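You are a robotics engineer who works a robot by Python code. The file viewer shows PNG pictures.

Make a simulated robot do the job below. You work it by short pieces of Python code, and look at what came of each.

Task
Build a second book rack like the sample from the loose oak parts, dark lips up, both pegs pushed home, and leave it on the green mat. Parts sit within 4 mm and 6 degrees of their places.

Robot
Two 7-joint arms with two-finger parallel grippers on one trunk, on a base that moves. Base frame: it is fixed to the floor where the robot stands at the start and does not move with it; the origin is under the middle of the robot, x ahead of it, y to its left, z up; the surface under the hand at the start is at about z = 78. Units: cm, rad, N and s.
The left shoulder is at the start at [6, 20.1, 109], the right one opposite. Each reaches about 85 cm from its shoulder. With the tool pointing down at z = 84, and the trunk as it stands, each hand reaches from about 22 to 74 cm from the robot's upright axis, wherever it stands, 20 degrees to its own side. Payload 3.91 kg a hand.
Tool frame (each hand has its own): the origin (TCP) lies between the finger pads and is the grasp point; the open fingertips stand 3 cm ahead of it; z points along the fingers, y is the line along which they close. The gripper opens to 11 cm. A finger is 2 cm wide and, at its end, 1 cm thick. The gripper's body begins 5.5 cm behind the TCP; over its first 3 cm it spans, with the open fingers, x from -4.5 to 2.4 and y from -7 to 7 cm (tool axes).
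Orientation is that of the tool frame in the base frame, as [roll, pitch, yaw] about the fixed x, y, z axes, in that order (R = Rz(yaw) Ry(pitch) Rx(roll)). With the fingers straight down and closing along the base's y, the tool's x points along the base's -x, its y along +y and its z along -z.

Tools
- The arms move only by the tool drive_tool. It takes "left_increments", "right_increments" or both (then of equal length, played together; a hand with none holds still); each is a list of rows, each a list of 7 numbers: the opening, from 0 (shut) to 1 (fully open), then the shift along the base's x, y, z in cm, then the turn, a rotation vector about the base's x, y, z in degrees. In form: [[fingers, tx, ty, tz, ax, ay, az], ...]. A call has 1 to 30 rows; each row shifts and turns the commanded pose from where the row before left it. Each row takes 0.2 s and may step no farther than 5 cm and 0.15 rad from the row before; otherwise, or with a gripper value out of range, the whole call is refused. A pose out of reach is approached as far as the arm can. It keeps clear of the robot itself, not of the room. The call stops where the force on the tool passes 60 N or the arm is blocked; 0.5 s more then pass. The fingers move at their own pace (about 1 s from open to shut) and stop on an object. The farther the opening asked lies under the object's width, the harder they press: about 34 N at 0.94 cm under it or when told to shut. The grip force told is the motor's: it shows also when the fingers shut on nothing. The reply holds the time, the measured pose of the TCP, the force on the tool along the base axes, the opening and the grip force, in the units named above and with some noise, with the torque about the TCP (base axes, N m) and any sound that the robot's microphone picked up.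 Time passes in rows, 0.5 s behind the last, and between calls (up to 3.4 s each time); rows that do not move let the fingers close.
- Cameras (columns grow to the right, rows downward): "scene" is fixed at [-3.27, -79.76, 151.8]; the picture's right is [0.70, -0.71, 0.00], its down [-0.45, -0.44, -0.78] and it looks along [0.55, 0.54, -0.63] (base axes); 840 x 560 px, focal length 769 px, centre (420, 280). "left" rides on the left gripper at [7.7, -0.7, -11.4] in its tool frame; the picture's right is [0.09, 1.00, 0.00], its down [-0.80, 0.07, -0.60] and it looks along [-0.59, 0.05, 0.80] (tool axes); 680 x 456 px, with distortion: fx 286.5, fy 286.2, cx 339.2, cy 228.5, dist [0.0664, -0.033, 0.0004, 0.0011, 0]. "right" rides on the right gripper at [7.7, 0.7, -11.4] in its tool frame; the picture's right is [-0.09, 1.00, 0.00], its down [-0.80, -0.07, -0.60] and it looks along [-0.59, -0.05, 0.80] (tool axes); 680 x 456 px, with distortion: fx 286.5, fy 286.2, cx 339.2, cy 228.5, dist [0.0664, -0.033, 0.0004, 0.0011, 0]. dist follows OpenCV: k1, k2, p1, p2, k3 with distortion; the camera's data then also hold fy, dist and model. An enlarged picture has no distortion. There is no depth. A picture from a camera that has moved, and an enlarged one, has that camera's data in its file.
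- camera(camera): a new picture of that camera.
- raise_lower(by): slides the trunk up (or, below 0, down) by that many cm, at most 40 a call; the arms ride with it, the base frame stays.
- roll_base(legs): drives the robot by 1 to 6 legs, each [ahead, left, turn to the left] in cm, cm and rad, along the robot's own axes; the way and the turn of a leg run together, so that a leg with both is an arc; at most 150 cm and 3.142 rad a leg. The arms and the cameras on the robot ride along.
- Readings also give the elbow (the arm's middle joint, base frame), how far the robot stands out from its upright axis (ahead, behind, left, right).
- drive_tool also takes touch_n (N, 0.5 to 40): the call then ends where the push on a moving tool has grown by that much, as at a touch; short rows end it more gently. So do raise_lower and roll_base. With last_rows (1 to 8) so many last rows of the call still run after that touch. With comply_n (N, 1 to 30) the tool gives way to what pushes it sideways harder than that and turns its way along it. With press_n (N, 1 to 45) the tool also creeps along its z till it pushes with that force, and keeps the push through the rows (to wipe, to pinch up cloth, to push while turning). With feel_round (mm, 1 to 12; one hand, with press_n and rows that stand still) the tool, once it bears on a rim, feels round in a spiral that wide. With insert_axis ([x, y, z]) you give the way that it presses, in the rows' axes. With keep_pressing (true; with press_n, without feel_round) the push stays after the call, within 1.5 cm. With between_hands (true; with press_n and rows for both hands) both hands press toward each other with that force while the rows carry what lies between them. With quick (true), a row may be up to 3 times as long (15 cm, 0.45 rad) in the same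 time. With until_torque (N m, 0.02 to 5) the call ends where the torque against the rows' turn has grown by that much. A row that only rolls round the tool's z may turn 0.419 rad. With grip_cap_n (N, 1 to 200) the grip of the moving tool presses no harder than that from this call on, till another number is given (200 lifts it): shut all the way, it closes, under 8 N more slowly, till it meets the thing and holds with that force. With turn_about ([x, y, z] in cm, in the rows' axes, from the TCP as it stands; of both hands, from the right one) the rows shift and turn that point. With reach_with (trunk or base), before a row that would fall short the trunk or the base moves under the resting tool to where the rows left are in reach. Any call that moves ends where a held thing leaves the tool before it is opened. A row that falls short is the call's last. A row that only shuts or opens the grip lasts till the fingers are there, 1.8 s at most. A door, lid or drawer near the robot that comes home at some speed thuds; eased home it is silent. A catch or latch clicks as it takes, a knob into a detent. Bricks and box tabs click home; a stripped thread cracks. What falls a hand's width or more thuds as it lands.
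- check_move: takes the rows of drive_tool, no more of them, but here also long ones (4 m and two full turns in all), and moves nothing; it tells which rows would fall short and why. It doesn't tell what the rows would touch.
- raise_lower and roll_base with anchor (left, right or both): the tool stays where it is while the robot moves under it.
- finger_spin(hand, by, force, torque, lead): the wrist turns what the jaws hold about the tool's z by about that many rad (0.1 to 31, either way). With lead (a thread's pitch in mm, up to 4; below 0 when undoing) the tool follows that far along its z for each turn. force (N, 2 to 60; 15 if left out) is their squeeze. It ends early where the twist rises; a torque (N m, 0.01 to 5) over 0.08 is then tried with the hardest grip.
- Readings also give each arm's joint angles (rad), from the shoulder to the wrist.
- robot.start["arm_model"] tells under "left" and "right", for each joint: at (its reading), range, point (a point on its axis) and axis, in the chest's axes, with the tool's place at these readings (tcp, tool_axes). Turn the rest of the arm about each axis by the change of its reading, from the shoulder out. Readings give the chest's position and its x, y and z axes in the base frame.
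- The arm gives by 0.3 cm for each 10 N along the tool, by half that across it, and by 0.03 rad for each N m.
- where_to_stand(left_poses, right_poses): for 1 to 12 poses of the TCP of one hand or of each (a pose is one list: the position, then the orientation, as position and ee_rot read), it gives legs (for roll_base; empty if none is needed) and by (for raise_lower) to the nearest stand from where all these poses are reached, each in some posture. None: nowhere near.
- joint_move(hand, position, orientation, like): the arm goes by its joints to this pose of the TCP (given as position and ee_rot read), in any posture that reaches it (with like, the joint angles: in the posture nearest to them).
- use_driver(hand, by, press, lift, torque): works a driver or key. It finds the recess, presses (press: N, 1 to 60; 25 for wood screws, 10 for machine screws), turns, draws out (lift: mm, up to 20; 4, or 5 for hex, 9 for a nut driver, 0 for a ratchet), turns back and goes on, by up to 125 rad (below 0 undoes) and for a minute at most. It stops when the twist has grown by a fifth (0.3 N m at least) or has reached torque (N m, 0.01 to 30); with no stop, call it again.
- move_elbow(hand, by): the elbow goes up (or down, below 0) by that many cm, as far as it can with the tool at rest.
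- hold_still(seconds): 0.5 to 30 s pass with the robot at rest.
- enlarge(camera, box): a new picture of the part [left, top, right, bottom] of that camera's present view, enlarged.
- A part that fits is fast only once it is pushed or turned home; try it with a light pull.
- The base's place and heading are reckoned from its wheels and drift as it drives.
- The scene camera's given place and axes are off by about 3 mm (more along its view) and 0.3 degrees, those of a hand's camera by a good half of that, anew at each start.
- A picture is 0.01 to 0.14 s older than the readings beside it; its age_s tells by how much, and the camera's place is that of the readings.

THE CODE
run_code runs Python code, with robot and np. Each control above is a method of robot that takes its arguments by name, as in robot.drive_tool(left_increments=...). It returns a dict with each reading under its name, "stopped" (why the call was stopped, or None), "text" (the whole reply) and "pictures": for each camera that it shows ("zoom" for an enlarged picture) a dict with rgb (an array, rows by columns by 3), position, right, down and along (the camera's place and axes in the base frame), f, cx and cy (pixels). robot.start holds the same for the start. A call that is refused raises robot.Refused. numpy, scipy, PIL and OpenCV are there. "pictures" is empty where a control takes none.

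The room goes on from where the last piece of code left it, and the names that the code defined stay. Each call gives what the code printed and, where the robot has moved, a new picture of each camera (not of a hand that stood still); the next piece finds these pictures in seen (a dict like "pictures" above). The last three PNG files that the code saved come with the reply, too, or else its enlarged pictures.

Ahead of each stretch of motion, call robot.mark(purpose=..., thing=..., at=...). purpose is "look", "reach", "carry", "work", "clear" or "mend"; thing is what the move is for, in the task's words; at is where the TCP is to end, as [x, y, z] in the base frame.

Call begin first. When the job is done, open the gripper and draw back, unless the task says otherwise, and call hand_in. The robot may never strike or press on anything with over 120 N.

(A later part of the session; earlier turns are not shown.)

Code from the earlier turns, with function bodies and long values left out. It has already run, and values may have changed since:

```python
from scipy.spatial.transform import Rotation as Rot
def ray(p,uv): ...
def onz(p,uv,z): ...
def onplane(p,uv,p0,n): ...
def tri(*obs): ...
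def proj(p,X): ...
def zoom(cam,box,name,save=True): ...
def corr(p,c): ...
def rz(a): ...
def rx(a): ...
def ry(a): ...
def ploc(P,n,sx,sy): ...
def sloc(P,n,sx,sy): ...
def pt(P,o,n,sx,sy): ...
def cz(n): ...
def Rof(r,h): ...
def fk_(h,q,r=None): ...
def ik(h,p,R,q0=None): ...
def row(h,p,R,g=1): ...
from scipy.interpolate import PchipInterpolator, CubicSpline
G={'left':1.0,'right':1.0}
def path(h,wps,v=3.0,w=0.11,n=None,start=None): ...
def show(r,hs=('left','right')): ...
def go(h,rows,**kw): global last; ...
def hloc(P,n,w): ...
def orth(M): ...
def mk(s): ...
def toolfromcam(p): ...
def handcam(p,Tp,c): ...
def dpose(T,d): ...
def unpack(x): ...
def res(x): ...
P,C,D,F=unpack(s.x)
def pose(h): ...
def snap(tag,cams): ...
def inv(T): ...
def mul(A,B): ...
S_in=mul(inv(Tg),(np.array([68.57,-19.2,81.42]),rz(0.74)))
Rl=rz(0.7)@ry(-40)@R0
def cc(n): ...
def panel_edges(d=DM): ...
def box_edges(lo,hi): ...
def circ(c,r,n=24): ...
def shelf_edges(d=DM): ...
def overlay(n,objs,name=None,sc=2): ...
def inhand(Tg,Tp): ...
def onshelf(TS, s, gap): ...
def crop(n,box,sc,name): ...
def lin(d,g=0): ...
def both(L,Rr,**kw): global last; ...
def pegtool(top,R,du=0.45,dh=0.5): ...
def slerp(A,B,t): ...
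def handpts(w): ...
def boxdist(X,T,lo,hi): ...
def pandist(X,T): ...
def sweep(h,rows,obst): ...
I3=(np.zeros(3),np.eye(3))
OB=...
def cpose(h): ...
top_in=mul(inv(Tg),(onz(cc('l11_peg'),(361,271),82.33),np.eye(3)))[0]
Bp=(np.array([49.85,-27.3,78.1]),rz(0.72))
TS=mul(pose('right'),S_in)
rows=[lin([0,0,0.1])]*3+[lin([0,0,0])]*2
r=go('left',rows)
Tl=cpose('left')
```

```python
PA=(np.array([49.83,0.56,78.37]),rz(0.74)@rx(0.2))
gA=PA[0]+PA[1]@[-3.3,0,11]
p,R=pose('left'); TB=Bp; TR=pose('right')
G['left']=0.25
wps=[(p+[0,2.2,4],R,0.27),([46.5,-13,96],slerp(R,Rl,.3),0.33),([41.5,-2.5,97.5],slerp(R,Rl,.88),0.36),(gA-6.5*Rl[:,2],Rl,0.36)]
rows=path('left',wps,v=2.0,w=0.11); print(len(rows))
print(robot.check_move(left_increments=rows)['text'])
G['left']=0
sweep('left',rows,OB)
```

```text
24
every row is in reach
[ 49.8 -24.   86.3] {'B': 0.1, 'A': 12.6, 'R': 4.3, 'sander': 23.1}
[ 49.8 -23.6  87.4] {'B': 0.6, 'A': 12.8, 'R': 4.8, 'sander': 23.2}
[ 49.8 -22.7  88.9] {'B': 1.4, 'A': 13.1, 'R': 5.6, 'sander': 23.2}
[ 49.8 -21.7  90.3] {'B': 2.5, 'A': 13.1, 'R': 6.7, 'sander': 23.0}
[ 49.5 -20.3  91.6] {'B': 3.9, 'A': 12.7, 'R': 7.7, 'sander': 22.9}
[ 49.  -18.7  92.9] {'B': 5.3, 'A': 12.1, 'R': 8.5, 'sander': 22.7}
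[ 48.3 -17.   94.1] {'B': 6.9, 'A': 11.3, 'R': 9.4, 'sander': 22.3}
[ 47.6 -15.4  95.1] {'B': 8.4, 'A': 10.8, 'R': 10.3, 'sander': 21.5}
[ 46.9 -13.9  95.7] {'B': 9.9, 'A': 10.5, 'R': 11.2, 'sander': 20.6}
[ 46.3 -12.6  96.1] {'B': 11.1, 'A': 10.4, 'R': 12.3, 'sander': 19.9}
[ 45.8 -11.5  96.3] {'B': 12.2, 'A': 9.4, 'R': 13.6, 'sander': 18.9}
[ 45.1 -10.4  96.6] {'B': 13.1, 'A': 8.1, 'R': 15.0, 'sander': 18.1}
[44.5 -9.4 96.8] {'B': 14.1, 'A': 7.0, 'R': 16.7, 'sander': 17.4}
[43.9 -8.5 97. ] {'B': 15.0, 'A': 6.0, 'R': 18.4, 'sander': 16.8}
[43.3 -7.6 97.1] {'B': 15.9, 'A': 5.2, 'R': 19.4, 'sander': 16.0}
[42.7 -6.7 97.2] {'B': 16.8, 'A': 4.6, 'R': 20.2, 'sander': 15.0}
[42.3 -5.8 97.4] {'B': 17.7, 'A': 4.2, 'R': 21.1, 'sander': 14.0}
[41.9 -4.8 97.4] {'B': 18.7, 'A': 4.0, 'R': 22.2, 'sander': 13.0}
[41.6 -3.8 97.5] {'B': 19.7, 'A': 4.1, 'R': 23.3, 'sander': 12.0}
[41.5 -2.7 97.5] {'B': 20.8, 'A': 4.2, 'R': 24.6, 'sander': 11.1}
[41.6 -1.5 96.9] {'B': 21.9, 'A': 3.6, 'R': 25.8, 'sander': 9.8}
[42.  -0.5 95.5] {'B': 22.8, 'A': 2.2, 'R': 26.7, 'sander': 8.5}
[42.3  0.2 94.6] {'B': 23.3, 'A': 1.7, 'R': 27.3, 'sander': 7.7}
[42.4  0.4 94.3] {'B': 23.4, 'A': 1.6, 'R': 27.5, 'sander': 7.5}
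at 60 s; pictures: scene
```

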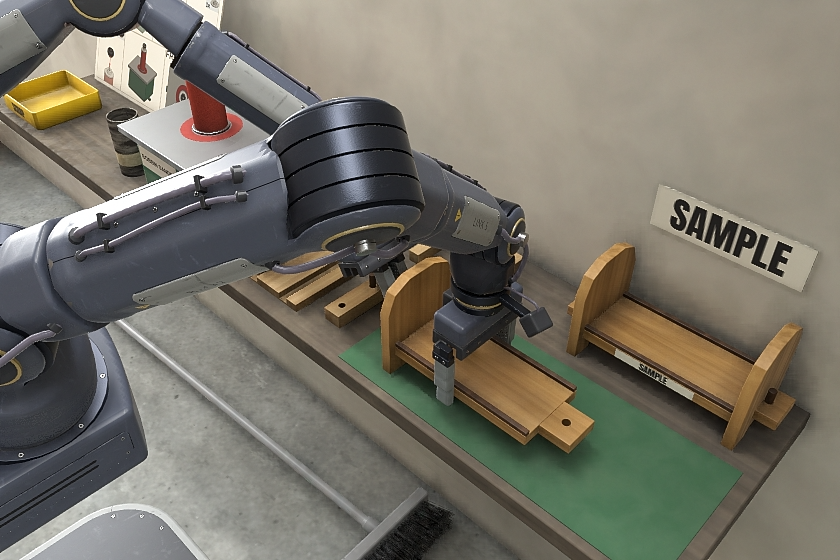

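```python
robot.mark(purpose='reach',thing='second oak end panel',at=[float(a) for a in gA])
r=go('left',[lin([0,0,0],0.25)]+rows)
snap('20',['left','scene','right'])
print(pose('left'))
zoom('left',[200,0,480,280],'l20_panel',False)
overlay('l20_panel',[(PA,panel_edges())])
# plan the half turn of the shelf
TR=pose('right'); TS=mul(TR,S_in); print(TS)
def turnrows(N=30):
    wt=np.minimum(1,np.minimum(np.arange(N)+.7,np.arange(N)[::-1]+.5)/3); u=np.r_[0,np.cumsum(wt)]/wt.sum()
    t=np.linspace(0,1,N+1); goal=np.array([50.2,-38.6,82.95])
    lift=PchipInterpolator([0,.12,.5,.85,1],[0,1.3,1.8,1.2,0])(t)
    Rfix=Rot.from_matrix(rz(0.72)@TS[1].T).as_rotvec()
    ang=PchipInterpolator([0,.05,.12,1],[0,.02,.085,1])(u)
    out=[]
    for a,l in zip(ang,lift):
        c=TS[0]+(goal-TS[0])*a+[-4.2*np.sin(np.pi*a),1.0*np.sin(np.pi*a),l]
        out.append((c,rz(-180*a)@Rot.from_rotvec(Rfix*a).as_matrix()@TS[1]))
    return out
SS=turnrows(); TT=[mul(s_,inv(S_in)) for s_ in SS]
trows=[[0]+[float(x) for x in b[0]-a[0]]+[float(x) for x in np.degrees(Rot.from_matrix(b[1]@a[1].T).as_rotvec())] for a,b in zip(TT[:-1],TT[1:])]
def pts(T,E): return T[0]+np.concatenate([np.linspace(a,b,12) for a,b in E])@T[1].T
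TM=(np.array([P['Mx'],P['My'],78]),rz(0.72))
for s_,rw in zip(SS[1:],trows):
    X=np.r_[pts(s_,shelf_edges()),pts(onshelf(s_,1,0),panel_edges())]
    print(np.round(rw,2),round(boxdist(X,TM,[-6,-15,0],[6,15,14]),1),round(boxdist(X,I3,[45,-16.6,78],[55.1,-13.3,82.4]),1),round(boxdist(X,I3,[62,-28,78],[75,-11,80]),1),X[:,2].min().round(2))
print(robot.check_move(right_increments=trows)['text'])
```

```text
t 65.9 stopped: None
left [42.25, 0.52, 94.47] [-3.141, 0.695, -3.123] F [-0.4, -0.6, -0.4] M [-0.04, 0.04, -0.01] w 3.81 gf 0.1 q [-1.494, 1.108, -0.983, 2.176, -0.955, -0.103, 1.836] el [8.15, -3.03, 133.62]
right [49.87, -37.35, 83.06] [-3.134, 0.003, -1.561] F [-1.2, -0.3, -3.4] M [0.04, 0.02, -0.03] w 9.98 gf 33.9 q [0.707, 0.89, 0.492, 1.522, -0.963, 0.888, -1.321] el [26.29, -43.6, 123.36]
{"left joints allow a turn about the tool's z of": [1.222, -3.665]} chest [0.19, -0.22, 109.05] [-0.16, -0.25, -0.001]
(array([42.222,  0.444, 94.526]), array([[-0.768, -0.018,  0.64 ],
       [-0.014,  1.   ,  0.011],
       [-0.64 , -0.   , -0.768]]))
(array([ 49.925, -38.706,  82.637]), array([[ 1.   , -0.012, -0.004],
       [ 0.012,  1.   ,  0.001],
       [ 0.004, -0.001,  1.   ]]))
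[ 0.   -0.02  0.01  0.46  0.    0.   -0.35] 8.8 7.3 6.2 78.58
[ 0.   -0.07  0.02  0.43  0.    0.   -1.38] 8.9 7.2 6.0 79.01
[ 0.   -0.16  0.06  0.32  0.    0.   -3.37] 9.1 7.0 5.5 79.33
[ 0.   -0.3   0.09  0.14  0.    0.01 -6.37] 9.4 6.9 4.8 79.48
[ 0.   -0.31  0.07  0.09  0.    0.01 -6.62] 9.5 6.9 4.1 79.58
[ 0.   -0.29  0.05  0.09  0.01  0.01 -6.41] 9.4 7.1 3.9 79.66
[ 0.   -0.27  0.03  0.08  0.01  0.01 -6.44] 8.6 7.5 4.1 79.74
[ 0.   -0.25  0.01  0.07  0.01  0.01 -6.47] 7.6 8.1 4.7 79.81
[ 0.   -0.23 -0.01  0.06  0.01  0.   -6.5 ] 6.6 8.6 4.2 79.87
[ 0.   -0.21 -0.03  0.05  0.01  0.   -6.54] 5.6 9.0 4.4 79.93
[ 0.   -0.18 -0.05  0.05  0.01  0.   -6.57] 4.7 9.6 4.6 79.97
[ 0.   -0.15 -0.08  0.04  0.01  0.   -6.61] 4.2 10.4 4.7 80.01
[ 0.   -0.12 -0.1   0.03  0.01  0.   -6.65] 4.3 11.3 4.7 80.05
[ 0.   -0.08 -0.12  0.02  0.01 -0.   -6.69] 3.5 12.5 5.3 80.07
[ 0.   -0.05 -0.13  0.02  0.01 -0.   -6.74] 2.8 13.8 5.4 80.09
[ 0.   -0.01 -0.15  0.01  0.01 -0.   -6.78] 3.0 15.1 5.5 80.09
[ 0.    0.03 -0.17 -0.01  0.01 -0.   -6.83] 3.0 15.8 6.2 80.09
[ 0.    0.07 -0.18 -0.02  0.01 -0.   -6.88] 2.7 15.3 7.3 80.07
[ 0.    0.11 -0.19 -0.03  0.01 -0.01 -6.93] 2.8 14.4 8.7 80.04
[ 0.    0.15 -0.2  -0.04  0.01 -0.01 -6.99] 3.0 13.2 9.9 80.0
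[ 0.    0.19 -0.2  -0.05  0.01 -0.01 -7.04] 3.4 11.9 11.3 79.95
[ 0.    0.23 -0.21 -0.06  0.01 -0.01 -7.1 ] 3.7 10.9 12.7 79.9
[ 0.    0.26 -0.2  -0.07  0.   -0.01 -7.16] 3.9 10.2 12.9 79.83
[ 0.    0.3  -0.2  -0.08  0.   -0.01 -7.22] 4.2 8.5 12.7 79.76
[ 0.    0.32 -0.19 -0.08  0.   -0.01 -7.29] 4.7 7.3 12.1 79.67
[ 0.    0.35 -0.18 -0.1   0.   -0.01 -7.35] 5.3 6.9 11.2 79.57
[ 0.    0.37 -0.17 -0.19 -0.   -0.01 -7.42] 6.1 6.8 9.9 79.38
[ 0.    0.31 -0.12 -0.27 -0.   -0.01 -6.24] 6.8 6.9 8.5 79.12
[ 0.    0.19 -0.07 -0.31 -0.   -0.   -3.77] 7.3 7.1 7.5 78.81
[ 0.    0.06 -0.02 -0.33 -0.   -0.   -1.26] 7.5 7.1 7.1 78.48
every row is in reach
at 66 s; pictures: scene, left, l20_panel_o.png
```

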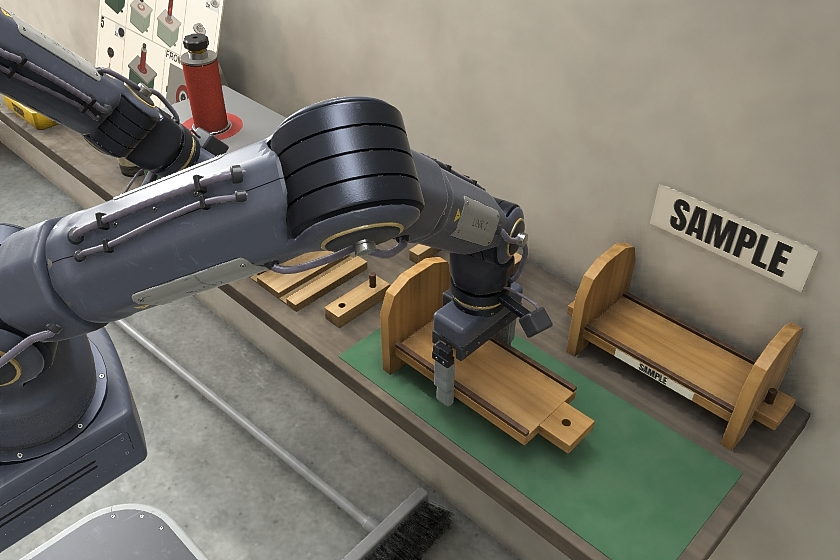

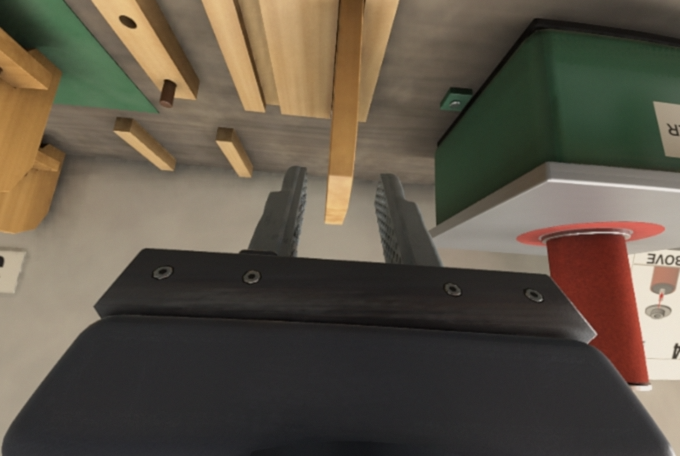

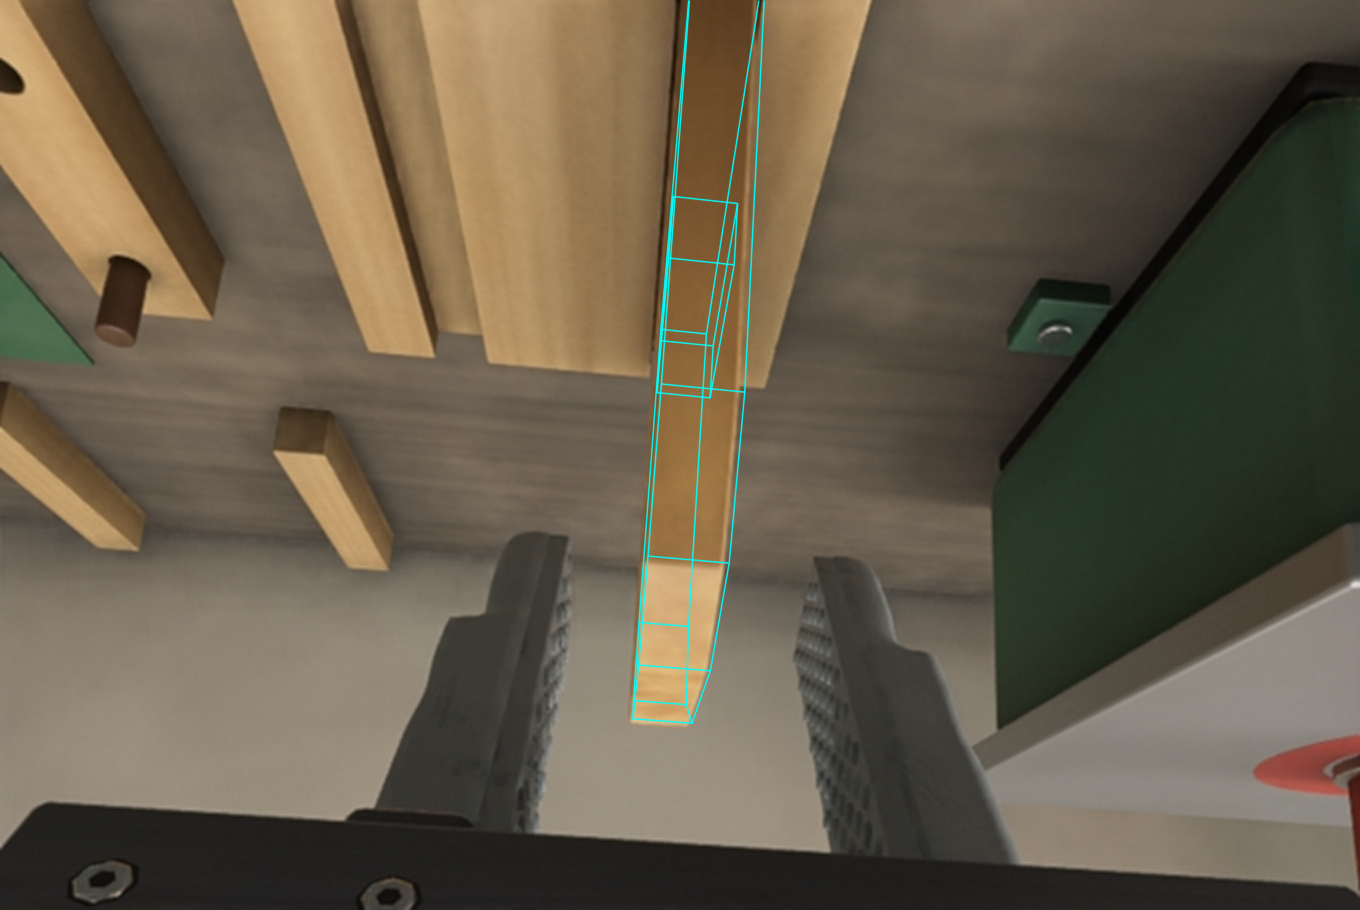

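```python
robot.mark(purpose='carry',thing='oak shelf with its first end, turned for the second end',at=[float(a) for a in TT[-1][0]])
r=go('right',trows)
snap('21',['left','scene','right'])
TR=pose('right'); TS=mul(TR,S_in); print(TS)
zoom('scene',[350,260,650,460],'s21_all',False)
overlay('s21_all',[(onshelf(TS,1,0),panel_edges()),(TS,shelf_edges())])
zoom('scene',[500,340,640,460],'s21_peg')
```

```text
t 72.2 stopped: None
left [42.2, 0.57, 94.52] [3.14, 0.696, -3.133] F [-1.0, -0.2, 1.0] M [0.02, 0.03, -0.02] w 3.81 gf 0.1 q [-1.496, 1.107, -0.986, 2.182, -0.958, -0.108, 1.831] el [8.27, -2.7, 133.71]
right [50.12, -39.87, 83.3] [3.139, -0.002, 1.588] F [0.1, -0.7, -3.6] M [0.12, -0.02, 0.03] w 9.98 gf 33.5 q [0.349, 0.836, -0.127, 1.464, -0.337, 0.723, 1.365] el [29.59, -36.1, 127.33]
{"right joints allow a turn about the tool's z of": [2.443, -4.887]} chest [0.21, -0.21, 109.04] [-0.16, -0.25, -0.001]
(array([ 50.167, -38.528,  82.897]), array([[-1.   ,  0.017, -0.006],
       [-0.017, -1.   , -0.007],
       [-0.006, -0.006,  1.   ]]))
at 72 s; pictures: scene, right, s21_all_o.png, s21_peg.png
```

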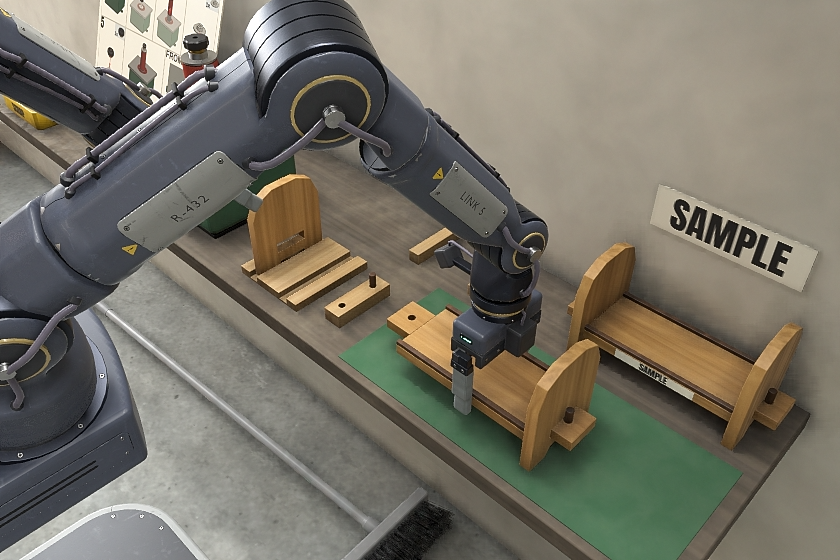

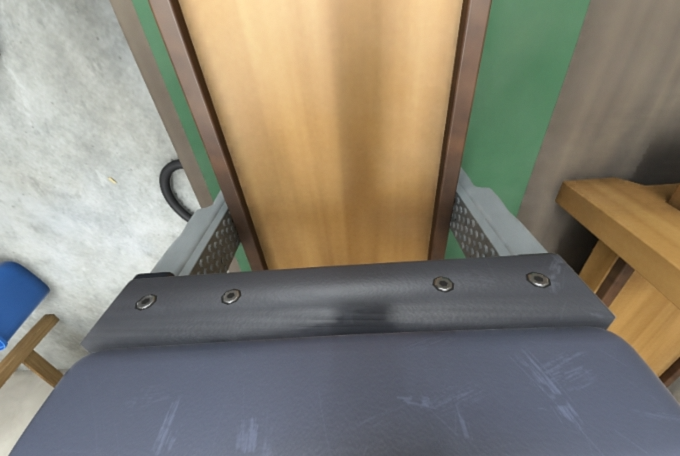

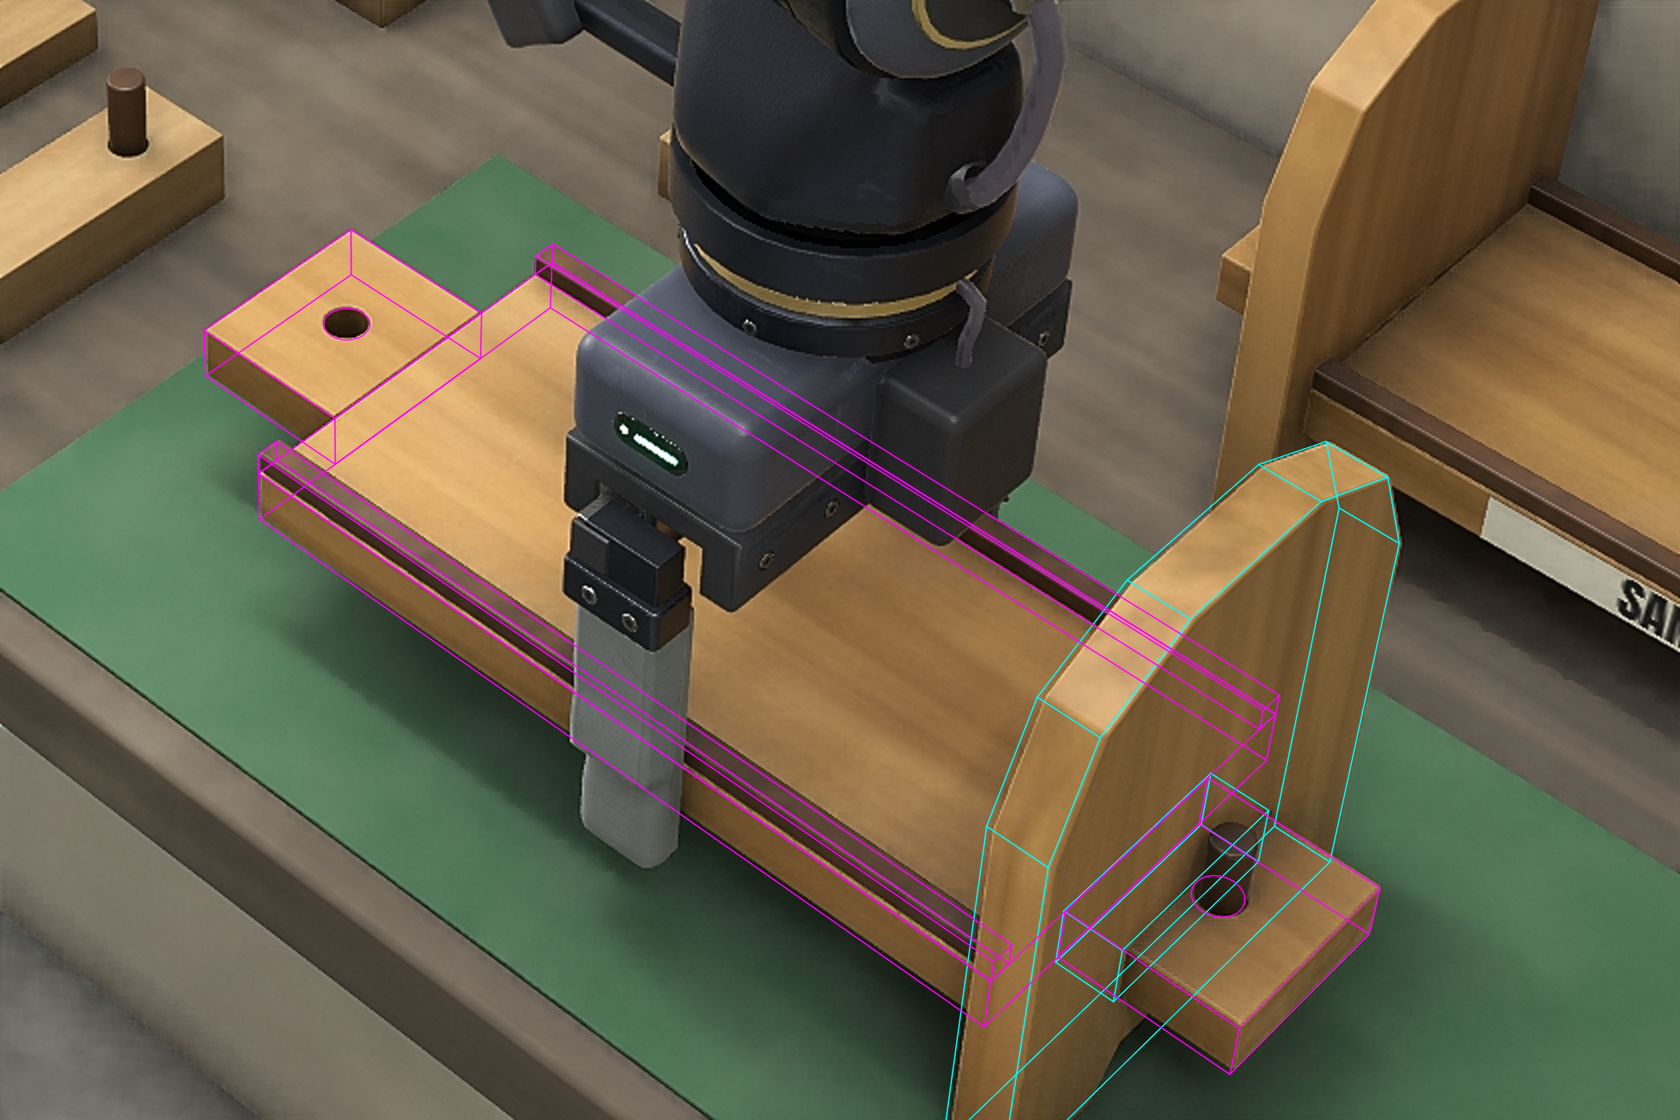

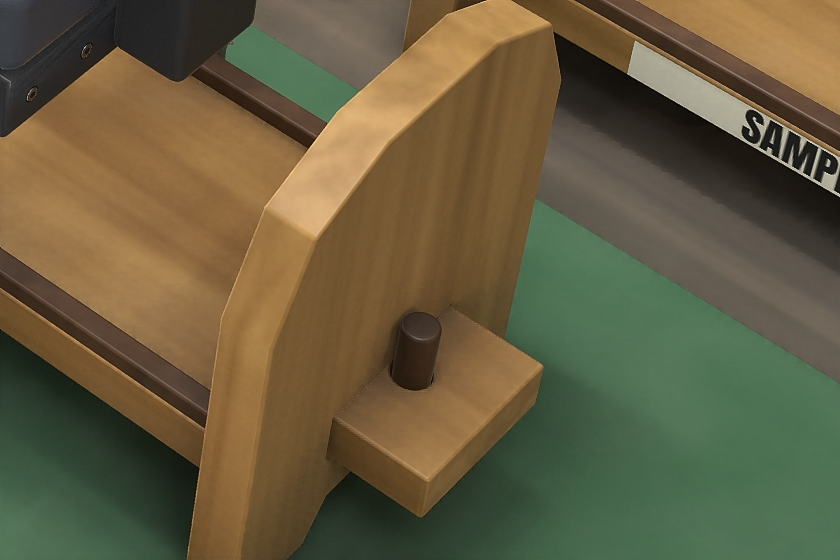

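```python
gA=PA[0]+PA[1]@[-3.4,0,11]; gA[1]=0.46
robot.mark(purpose='reach',thing='second oak end panel',at=[float(a) for a in gA])
rows=path('left',[(gA,Rl,0.36)],v=1.3)
r=go('left',rows+[[0,0,0,0,0,0,0]])
snap('22',['left','scene'])
Tg=pose('left');print(Tg,gA)
zoom('scene',[215,165,365,290],'s22_end',False)
overlay('s22_end',[(PA,panel_edges())])
A_in=inhand(Tg,PA); print(A_in)
TS2=(TS[0],TS[1]@rz(180))
Tpre=mul(onshelf(TS2,1,4.8),inv(A_in)); Tfin=mul(onshelf(TS2,1,0),inv(A_in)); print(Tpre,Tfin[0])
p=Tg[0];R=Tpre[1];x=Tpre[0][0]
rows=path('left',[(p+[0,-.05,2.0],Tg[1],0),([x,-4,p[2]+4.3],R,0),([x,-10,p[2]+5.5],R,0),([x,-16,p[2]+5.7],R,0),([x,-20.7,p[2]+3.5],R,0),(Tpre[0],R,0)],v=1.8)
print(robot.check_move(left_increments=rows+[[0,0,-5,0,0,0,0]])['text'])
X=Tfin[0]+handpts(1.5)[0]@Tfin[1].T; print(OB['R'](X))
```

```text
t 75.1 stopped: None
left [46.62, 0.48, 89.33] [-3.14, 0.697, -3.121] F [-0.4, 0.3, -0.4] M [-0.02, -0.03, 0.02] w 1.49 gf 34.0 q [-1.386, 1.367, -1.016, 2.049, -0.881, -0.274, 1.869] el [12.11, -8.15, 126.82]
right [50.08, -39.98, 83.34] [-3.133, 0.001, 1.58] F [-0.1, 0.5, -4.8] M [0.11, 0.0, 0.01] w 9.98 gf 33.9 q [0.344, 0.838, -0.133, 1.457, -0.335, 0.735, 1.374] el [29.53, -35.8, 127.07]
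{"left joints allow a turn about the tool's z of": [0.873, -4.887]} chest [0.23, -0.14, 108.89] [-0.16, -0.25, -0.001]
(array([46.623,  0.436, 89.356]), array([[-0.767, -0.02 ,  0.642],
       [-0.016,  1.   ,  0.013],
       [-0.642, -0.   , -0.767]])) [46.431  0.46  89.37 ]
(array([ 4.59 ,  0.   , 10.484]), array([[-0.767,  0.   , -0.642],
       [ 0.   ,  1.   ,  0.   ],
       [ 0.642,  0.   , -0.767]]))
(array([ 46.647, -22.577,  89.49 ]), array([[-0.763, -0.017,  0.646],
       [-0.009,  1.   ,  0.016],
       [-0.647,  0.006, -0.763]])) [ 46.728 -27.376  89.46 ]
every row is in reach
1.0391164474017063
at 75 s; pictures: scene, left, s22_end_o.png
```

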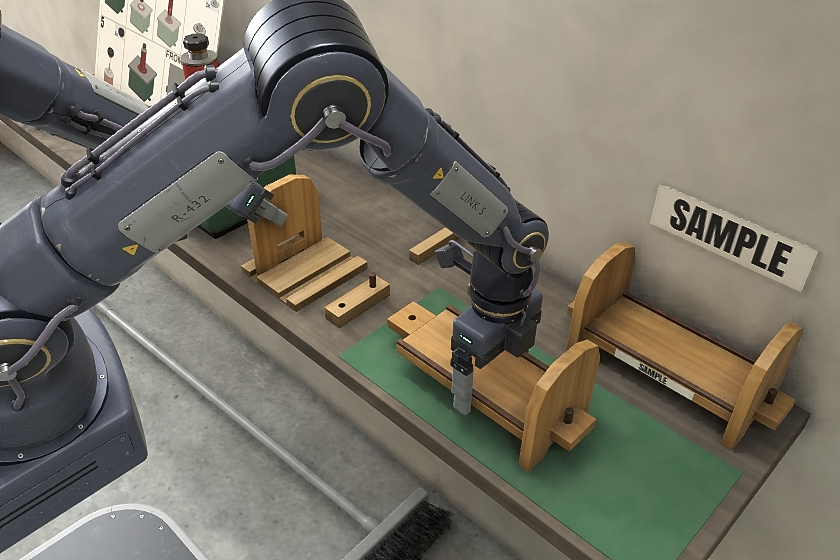

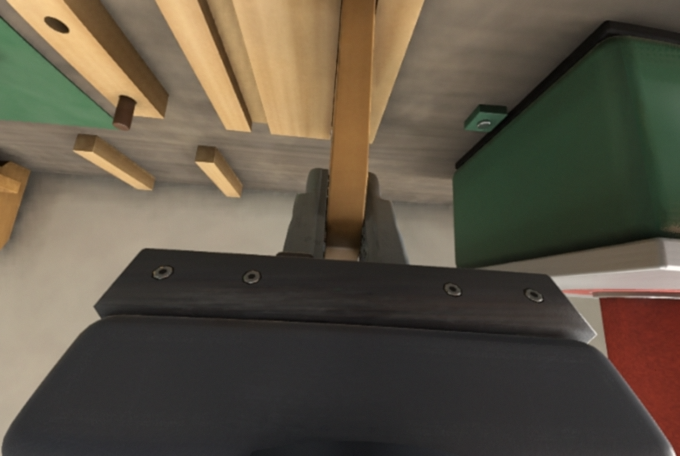

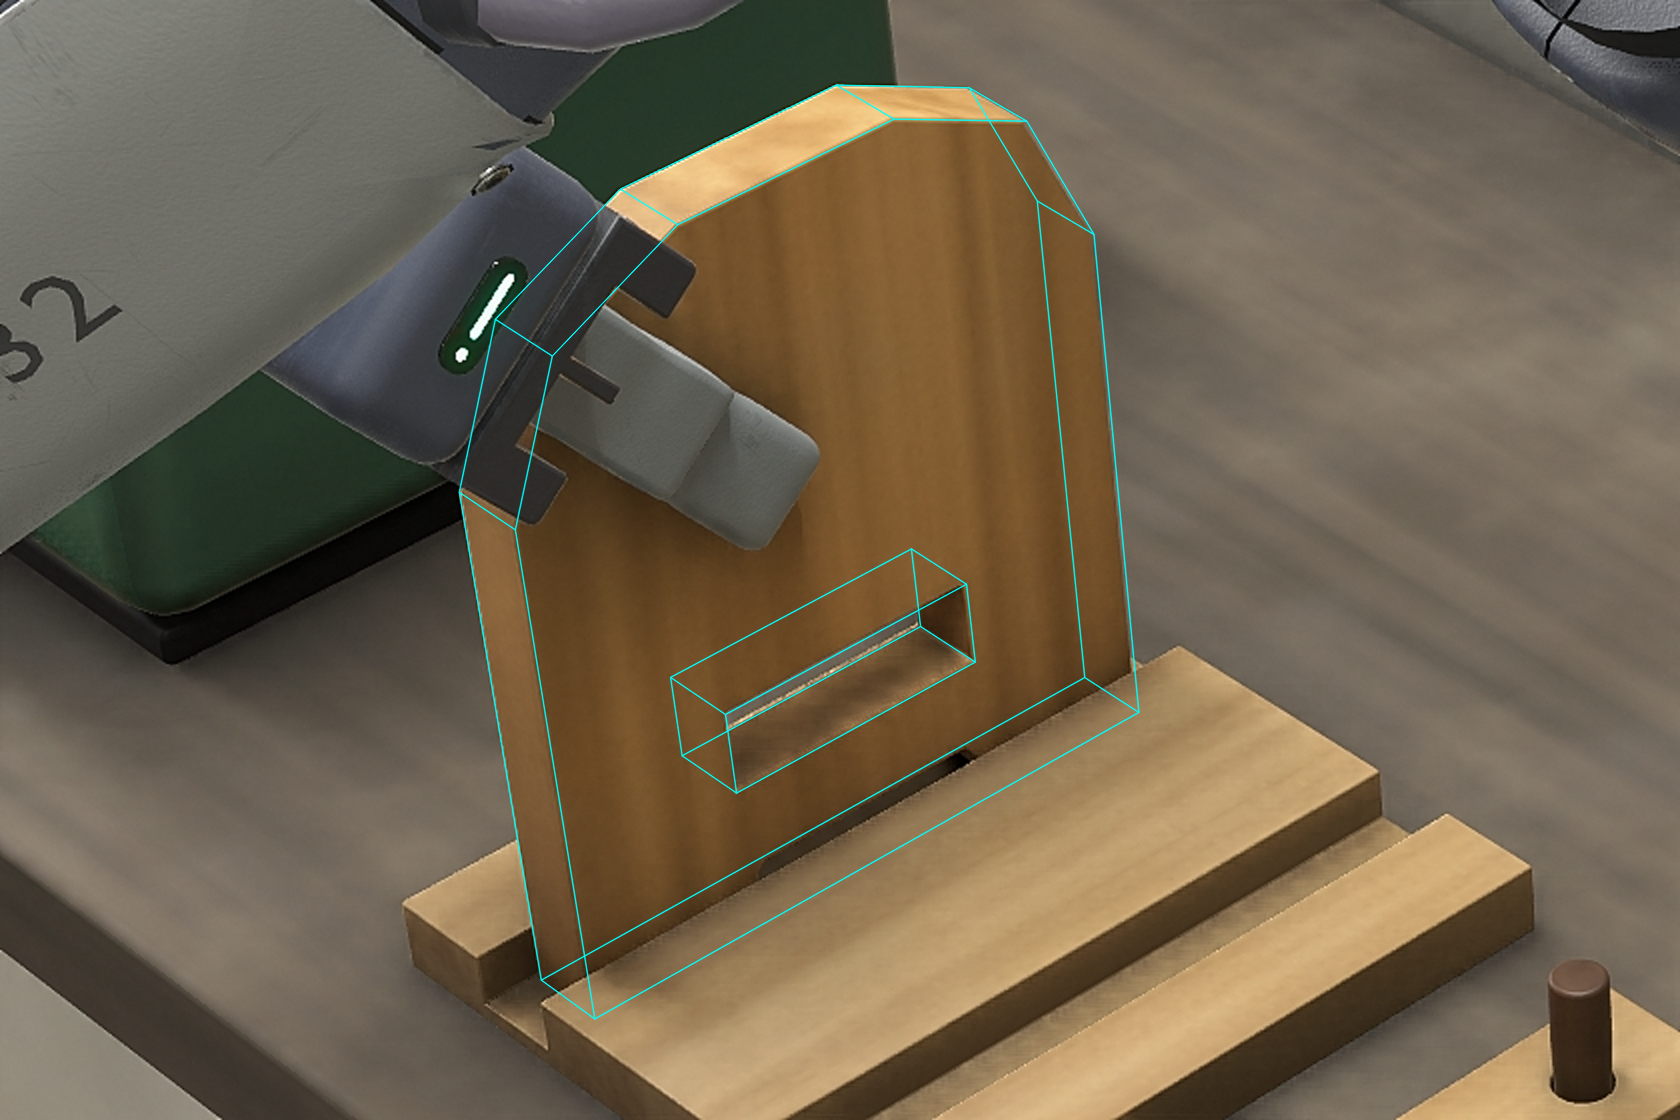

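```python
robot.mark(purpose='carry',thing='second oak end panel',at=[float(a) for a in Tfin[0]])
Tpre=(Tpre[0]+[0,0.15,0],Tpre[1])
rows=path('left',[(p+[0,-.05,2.0],Tg[1],0),([x,-4,p[2]+4.3],R,0),([x,-10,p[2]+5.5],R,0),([x,-16,p[2]+5.7],R,0),([x,-20.7,p[2]+3.5],R,0),(Tpre[0],R,0)],v=1.8)
r=go('left',rows)
snap('23',['left','scene','right'])
TB=mul(pose('left'),A_in); TS=mul(pose('right'),S_in); TS2=(TS[0],TS[1]@rz(180)); print(TB,TS2,mul(inv(TS2),TB))
zoom('scene',[335,270,475,363],'s23_tenon',False)
zoom('left',[190,0,400,140],'l23_tenon',False)
crop('s23_tenon',(260,145,500,385),4,'c1')
overlay('l23_tenon',[(TB,panel_edges()),(TS2,shelf_edges())])
overlay('s23_tenon',[(TB,panel_edges()),(TS2,shelf_edges())])
```

```text
t 79.2 stopped: None
left [46.56, -22.49, 89.58] [3.137, 0.705, -3.13] F [-0.7, 0.0, -2.1] M [-0.02, 0.04, 0.02] w 1.49 gf 33.7 q [-1.204, 1.337, -0.386, 1.358, -0.819, 0.569, 1.726] el [17.9, -5.95, 126.86]
right [50.08, -39.99, 83.34] [-3.133, 0.001, 1.58] F [0.1, 0.3, -4.9] M [0.1, 0.01, -0.03] w 9.98 gf 33.5 q [0.344, 0.84, -0.133, 1.459, -0.335, 0.731, 1.375] el [29.89, -35.9, 127.45]
{"left joints allow a turn about the tool's z of": [4.887, -2.094]} chest [0.23, -0.16, 108.99] [-0.16, -0.25, -0.001]
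(array([ 49.896, -22.325,  78.622]), array([[ 1.   , -0.013, -0.008],
       [ 0.013,  1.   , -0.003],
       [ 0.008,  0.003,  1.   ]])) (array([ 50.106, -38.614,  82.882]), array([[ 1.   , -0.01 ,  0.004],
       [ 0.01 ,  1.   , -0.003],
       [-0.004,  0.004,  1.   ]])) (array([-0.038, 16.275, -4.317]), array([[ 1.   , -0.004, -0.012],
       [ 0.004,  1.   ,  0.001],
       [ 0.012, -0.001,  1.   ]]))
at 79 s; pictures: scene, left, c1.png, l23_tenon_o.png, s23_tenon_o.png
```

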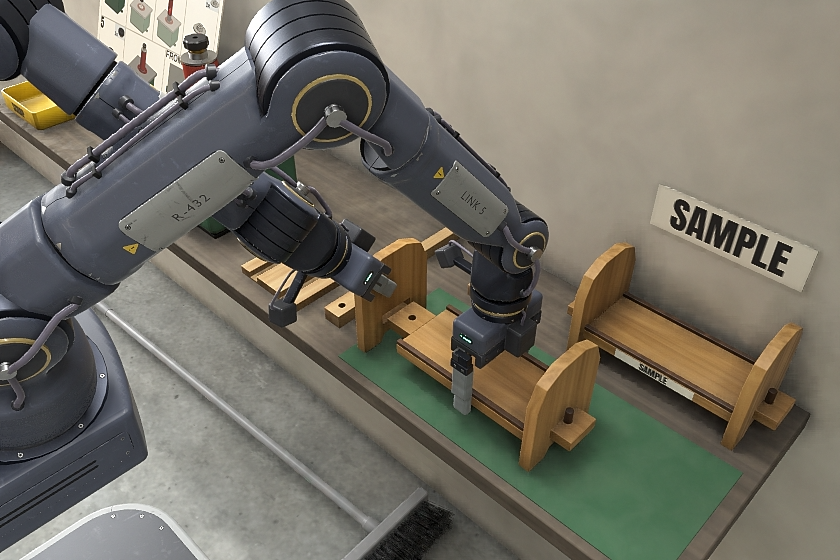

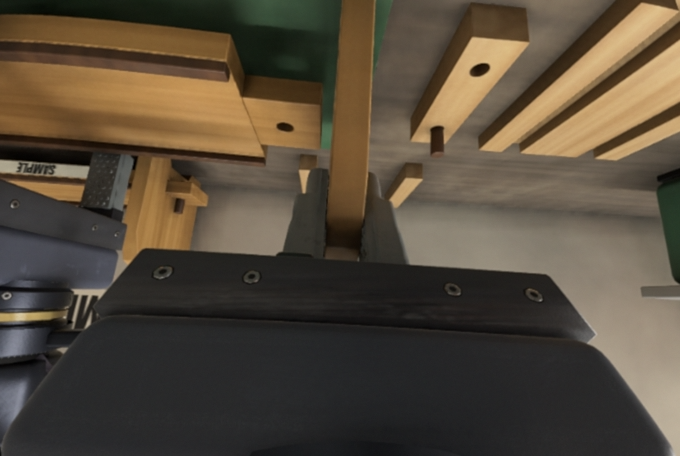

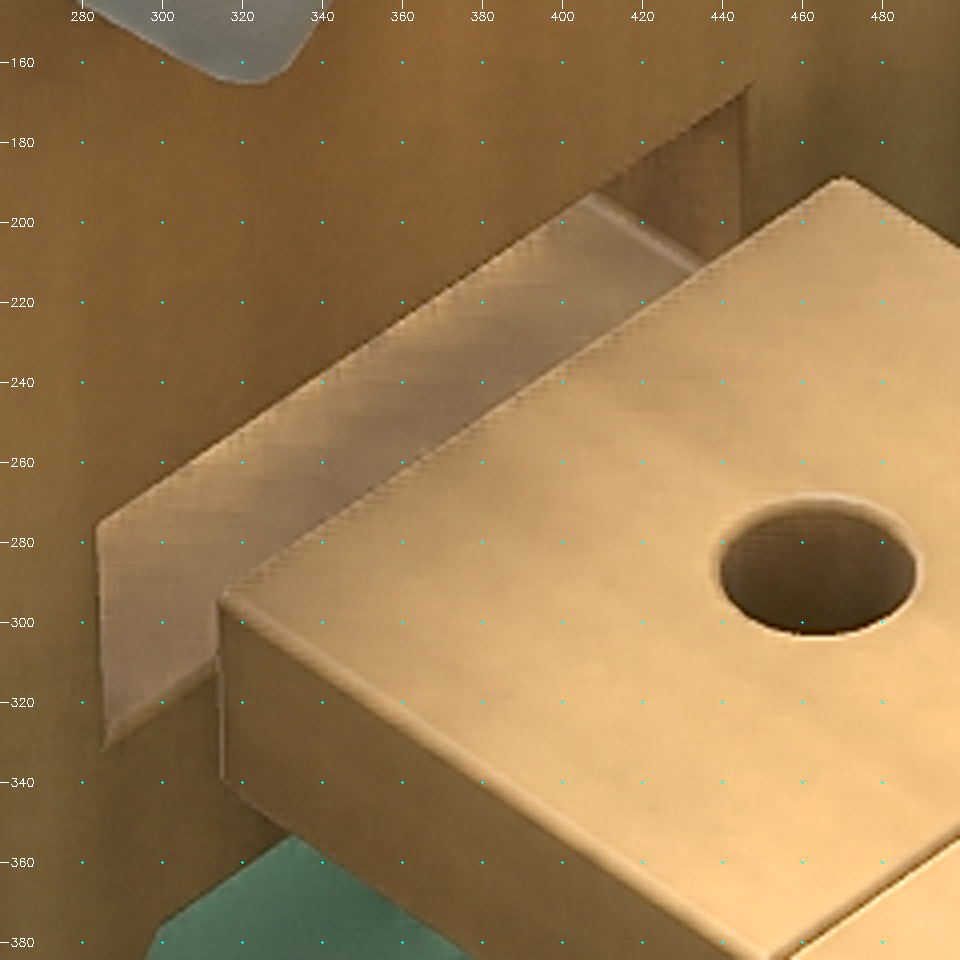

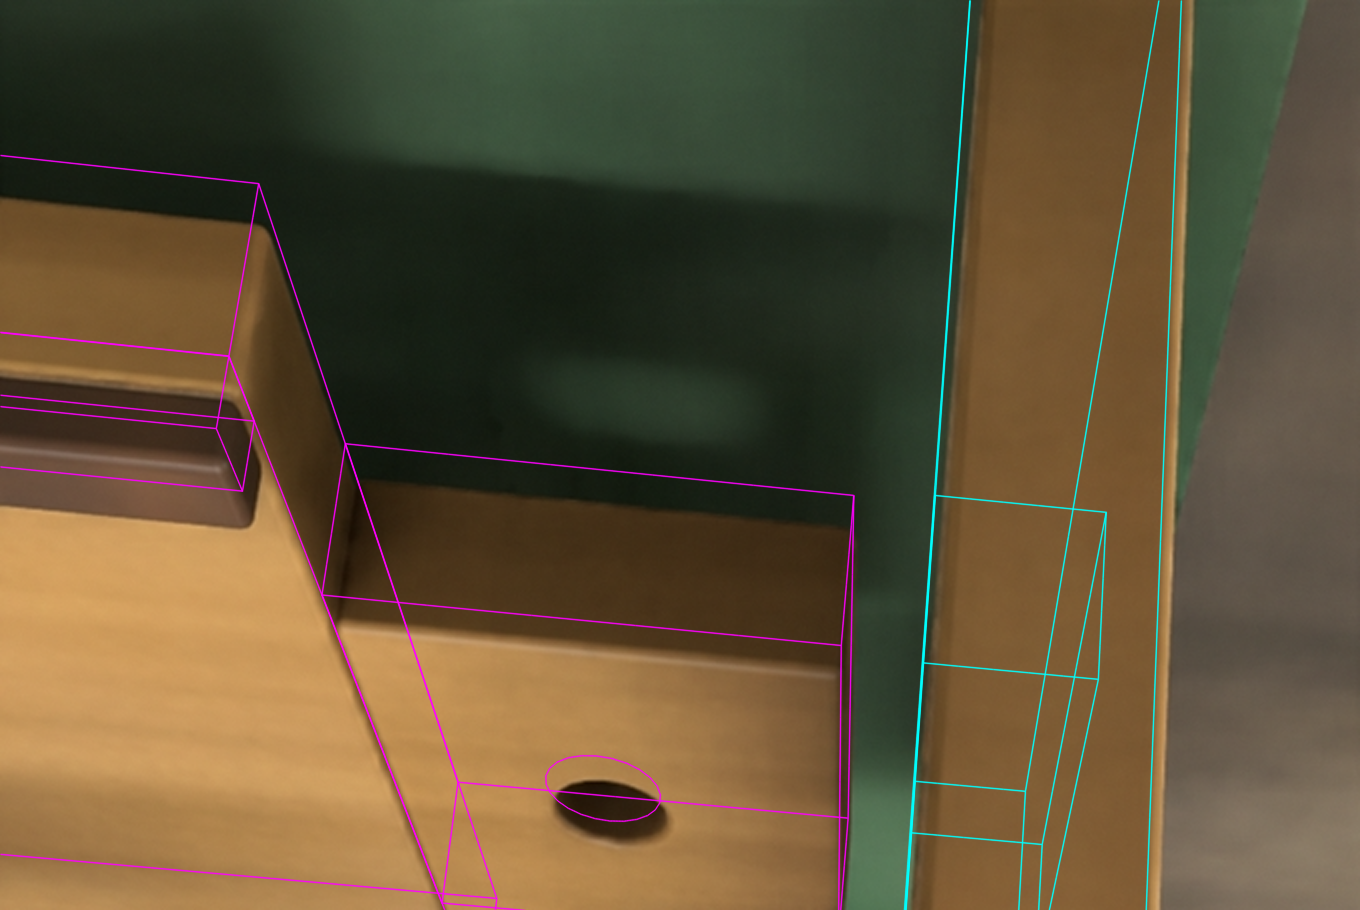

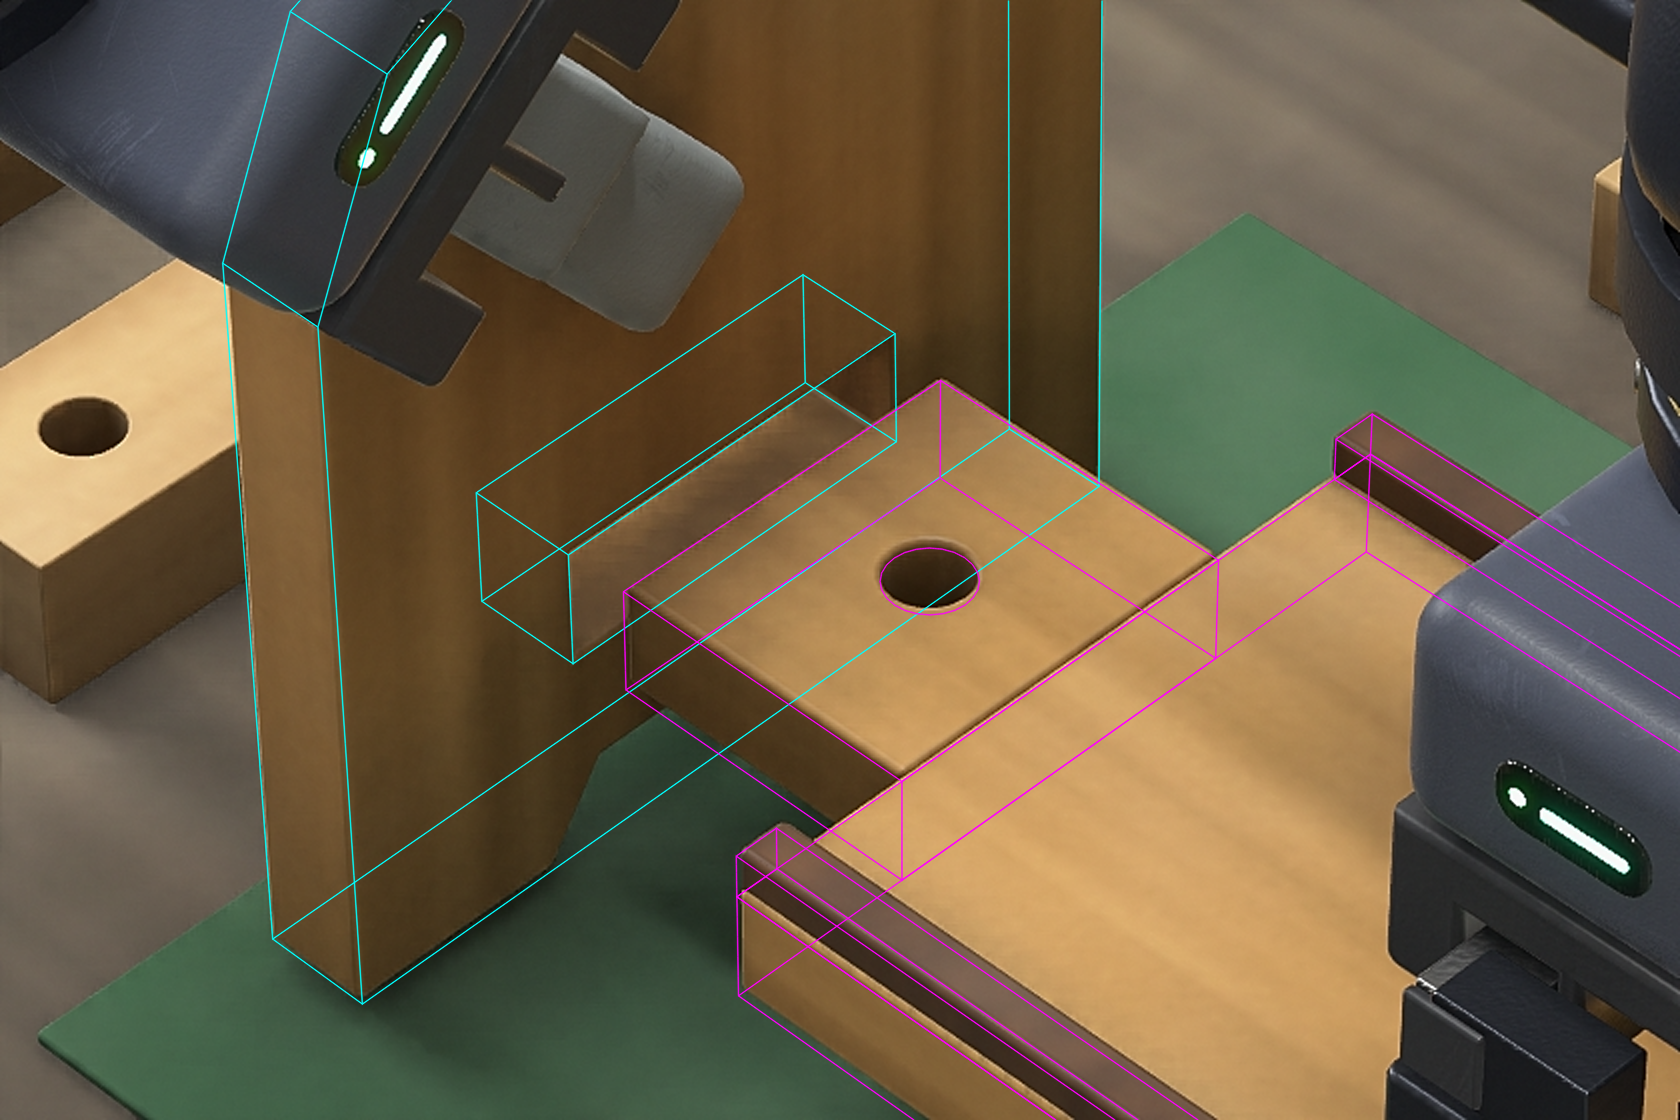

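```python
c=cc('s23_tenon'); n=TS2[1][:,1]; tip=TS2[0]+n*14.82; g=0.785
t=[TS2[1].T@(onplane(c,uv,tip,n)-tip) for uv in [(313.5,293),(314.5,340),(470,187)]]
m=[TS2[1].T@(onplane(c,uv,tip+g*n,n)-tip) for uv in [(284,275.5),(286,330),(445,167)]]
d=np.array(m)-t; print(d)
ex=(d[0,0]+d[2,0])/2; ez=(d[1,2]+d[2,2])/2; print(ex,ez)
assert abs(ex)<.25 and abs(ez)<.25
n=rz(0.72)[:,1]
robot.mark(purpose='work',thing='second oak end panel onto the shelf tenon',at=[float(a) for a in Tfin[0]])
rows=[lin(-0.2*n+[-ex,0,-ez])]+[lin(-0.16*n)]*6+[lin(-0.4*n)]*8+[lin(-0.15*n)]*9
r=go('left',rows,touch_n=3.5)
snap('24',['left','scene','right'])
TB=mul(pose('left'),A_in); print(TB)
zoom('scene',[345,260,495,380],'s24_tenon')
zoom('left',[290,35,420,175],'l24_tenon')
```

```text
[[-0.147  0.785  0.118]
 [-0.132  0.785 -0.12 ]
 [-0.014  0.785  0.132]]
-0.08055436289799123 0.006369423427686621
t 84.4 stopped: stopped in row 23 (left hand): the force on the tool changed by as much as was asked; the commanded pose now lies on the row's line, as far along as the tool got
left [46.69, -27.6, 89.48] [3.135, 0.705, -3.13] F [0.0, 0.9, -0.8] M [0.04, 0.05, 0.03] w 1.49 gf 34.5 q [-1.183, 1.433, -0.314, 1.121, -0.759, 0.717, 1.639] el [18.81, -7.42, 124.32]
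right [50.22, -40.18, 83.33] [-3.136, 0.001, 1.582] F [-0.4, -0.6, -5.1] M [0.05, -0.04, 0.06] w 9.98 gf 34.2 q [0.344, 0.84, -0.134, 1.457, -0.337, 0.731, 1.374] el [29.88, -35.79, 127.05]
{"left joints allow a turn about the tool's z of": [4.712, -1.745], 'stopped in row 23 (left hand)': "the force on the tool changed by as much as was asked; the commanded pose now lies on the row's line, as far along as the tool got"} chest [0.23, -0.17, 108.99] [-0.16, -0.25, -0.001]
(array([ 50.015, -27.541,  78.603]), array([[ 1.   , -0.014, -0.008],
       [ 0.014,  1.   , -0.004],
       [ 0.008,  0.004,  1.   ]]))
at 84 s; pictures: scene, left, s24_tenon.png, l24_tenon.png
```

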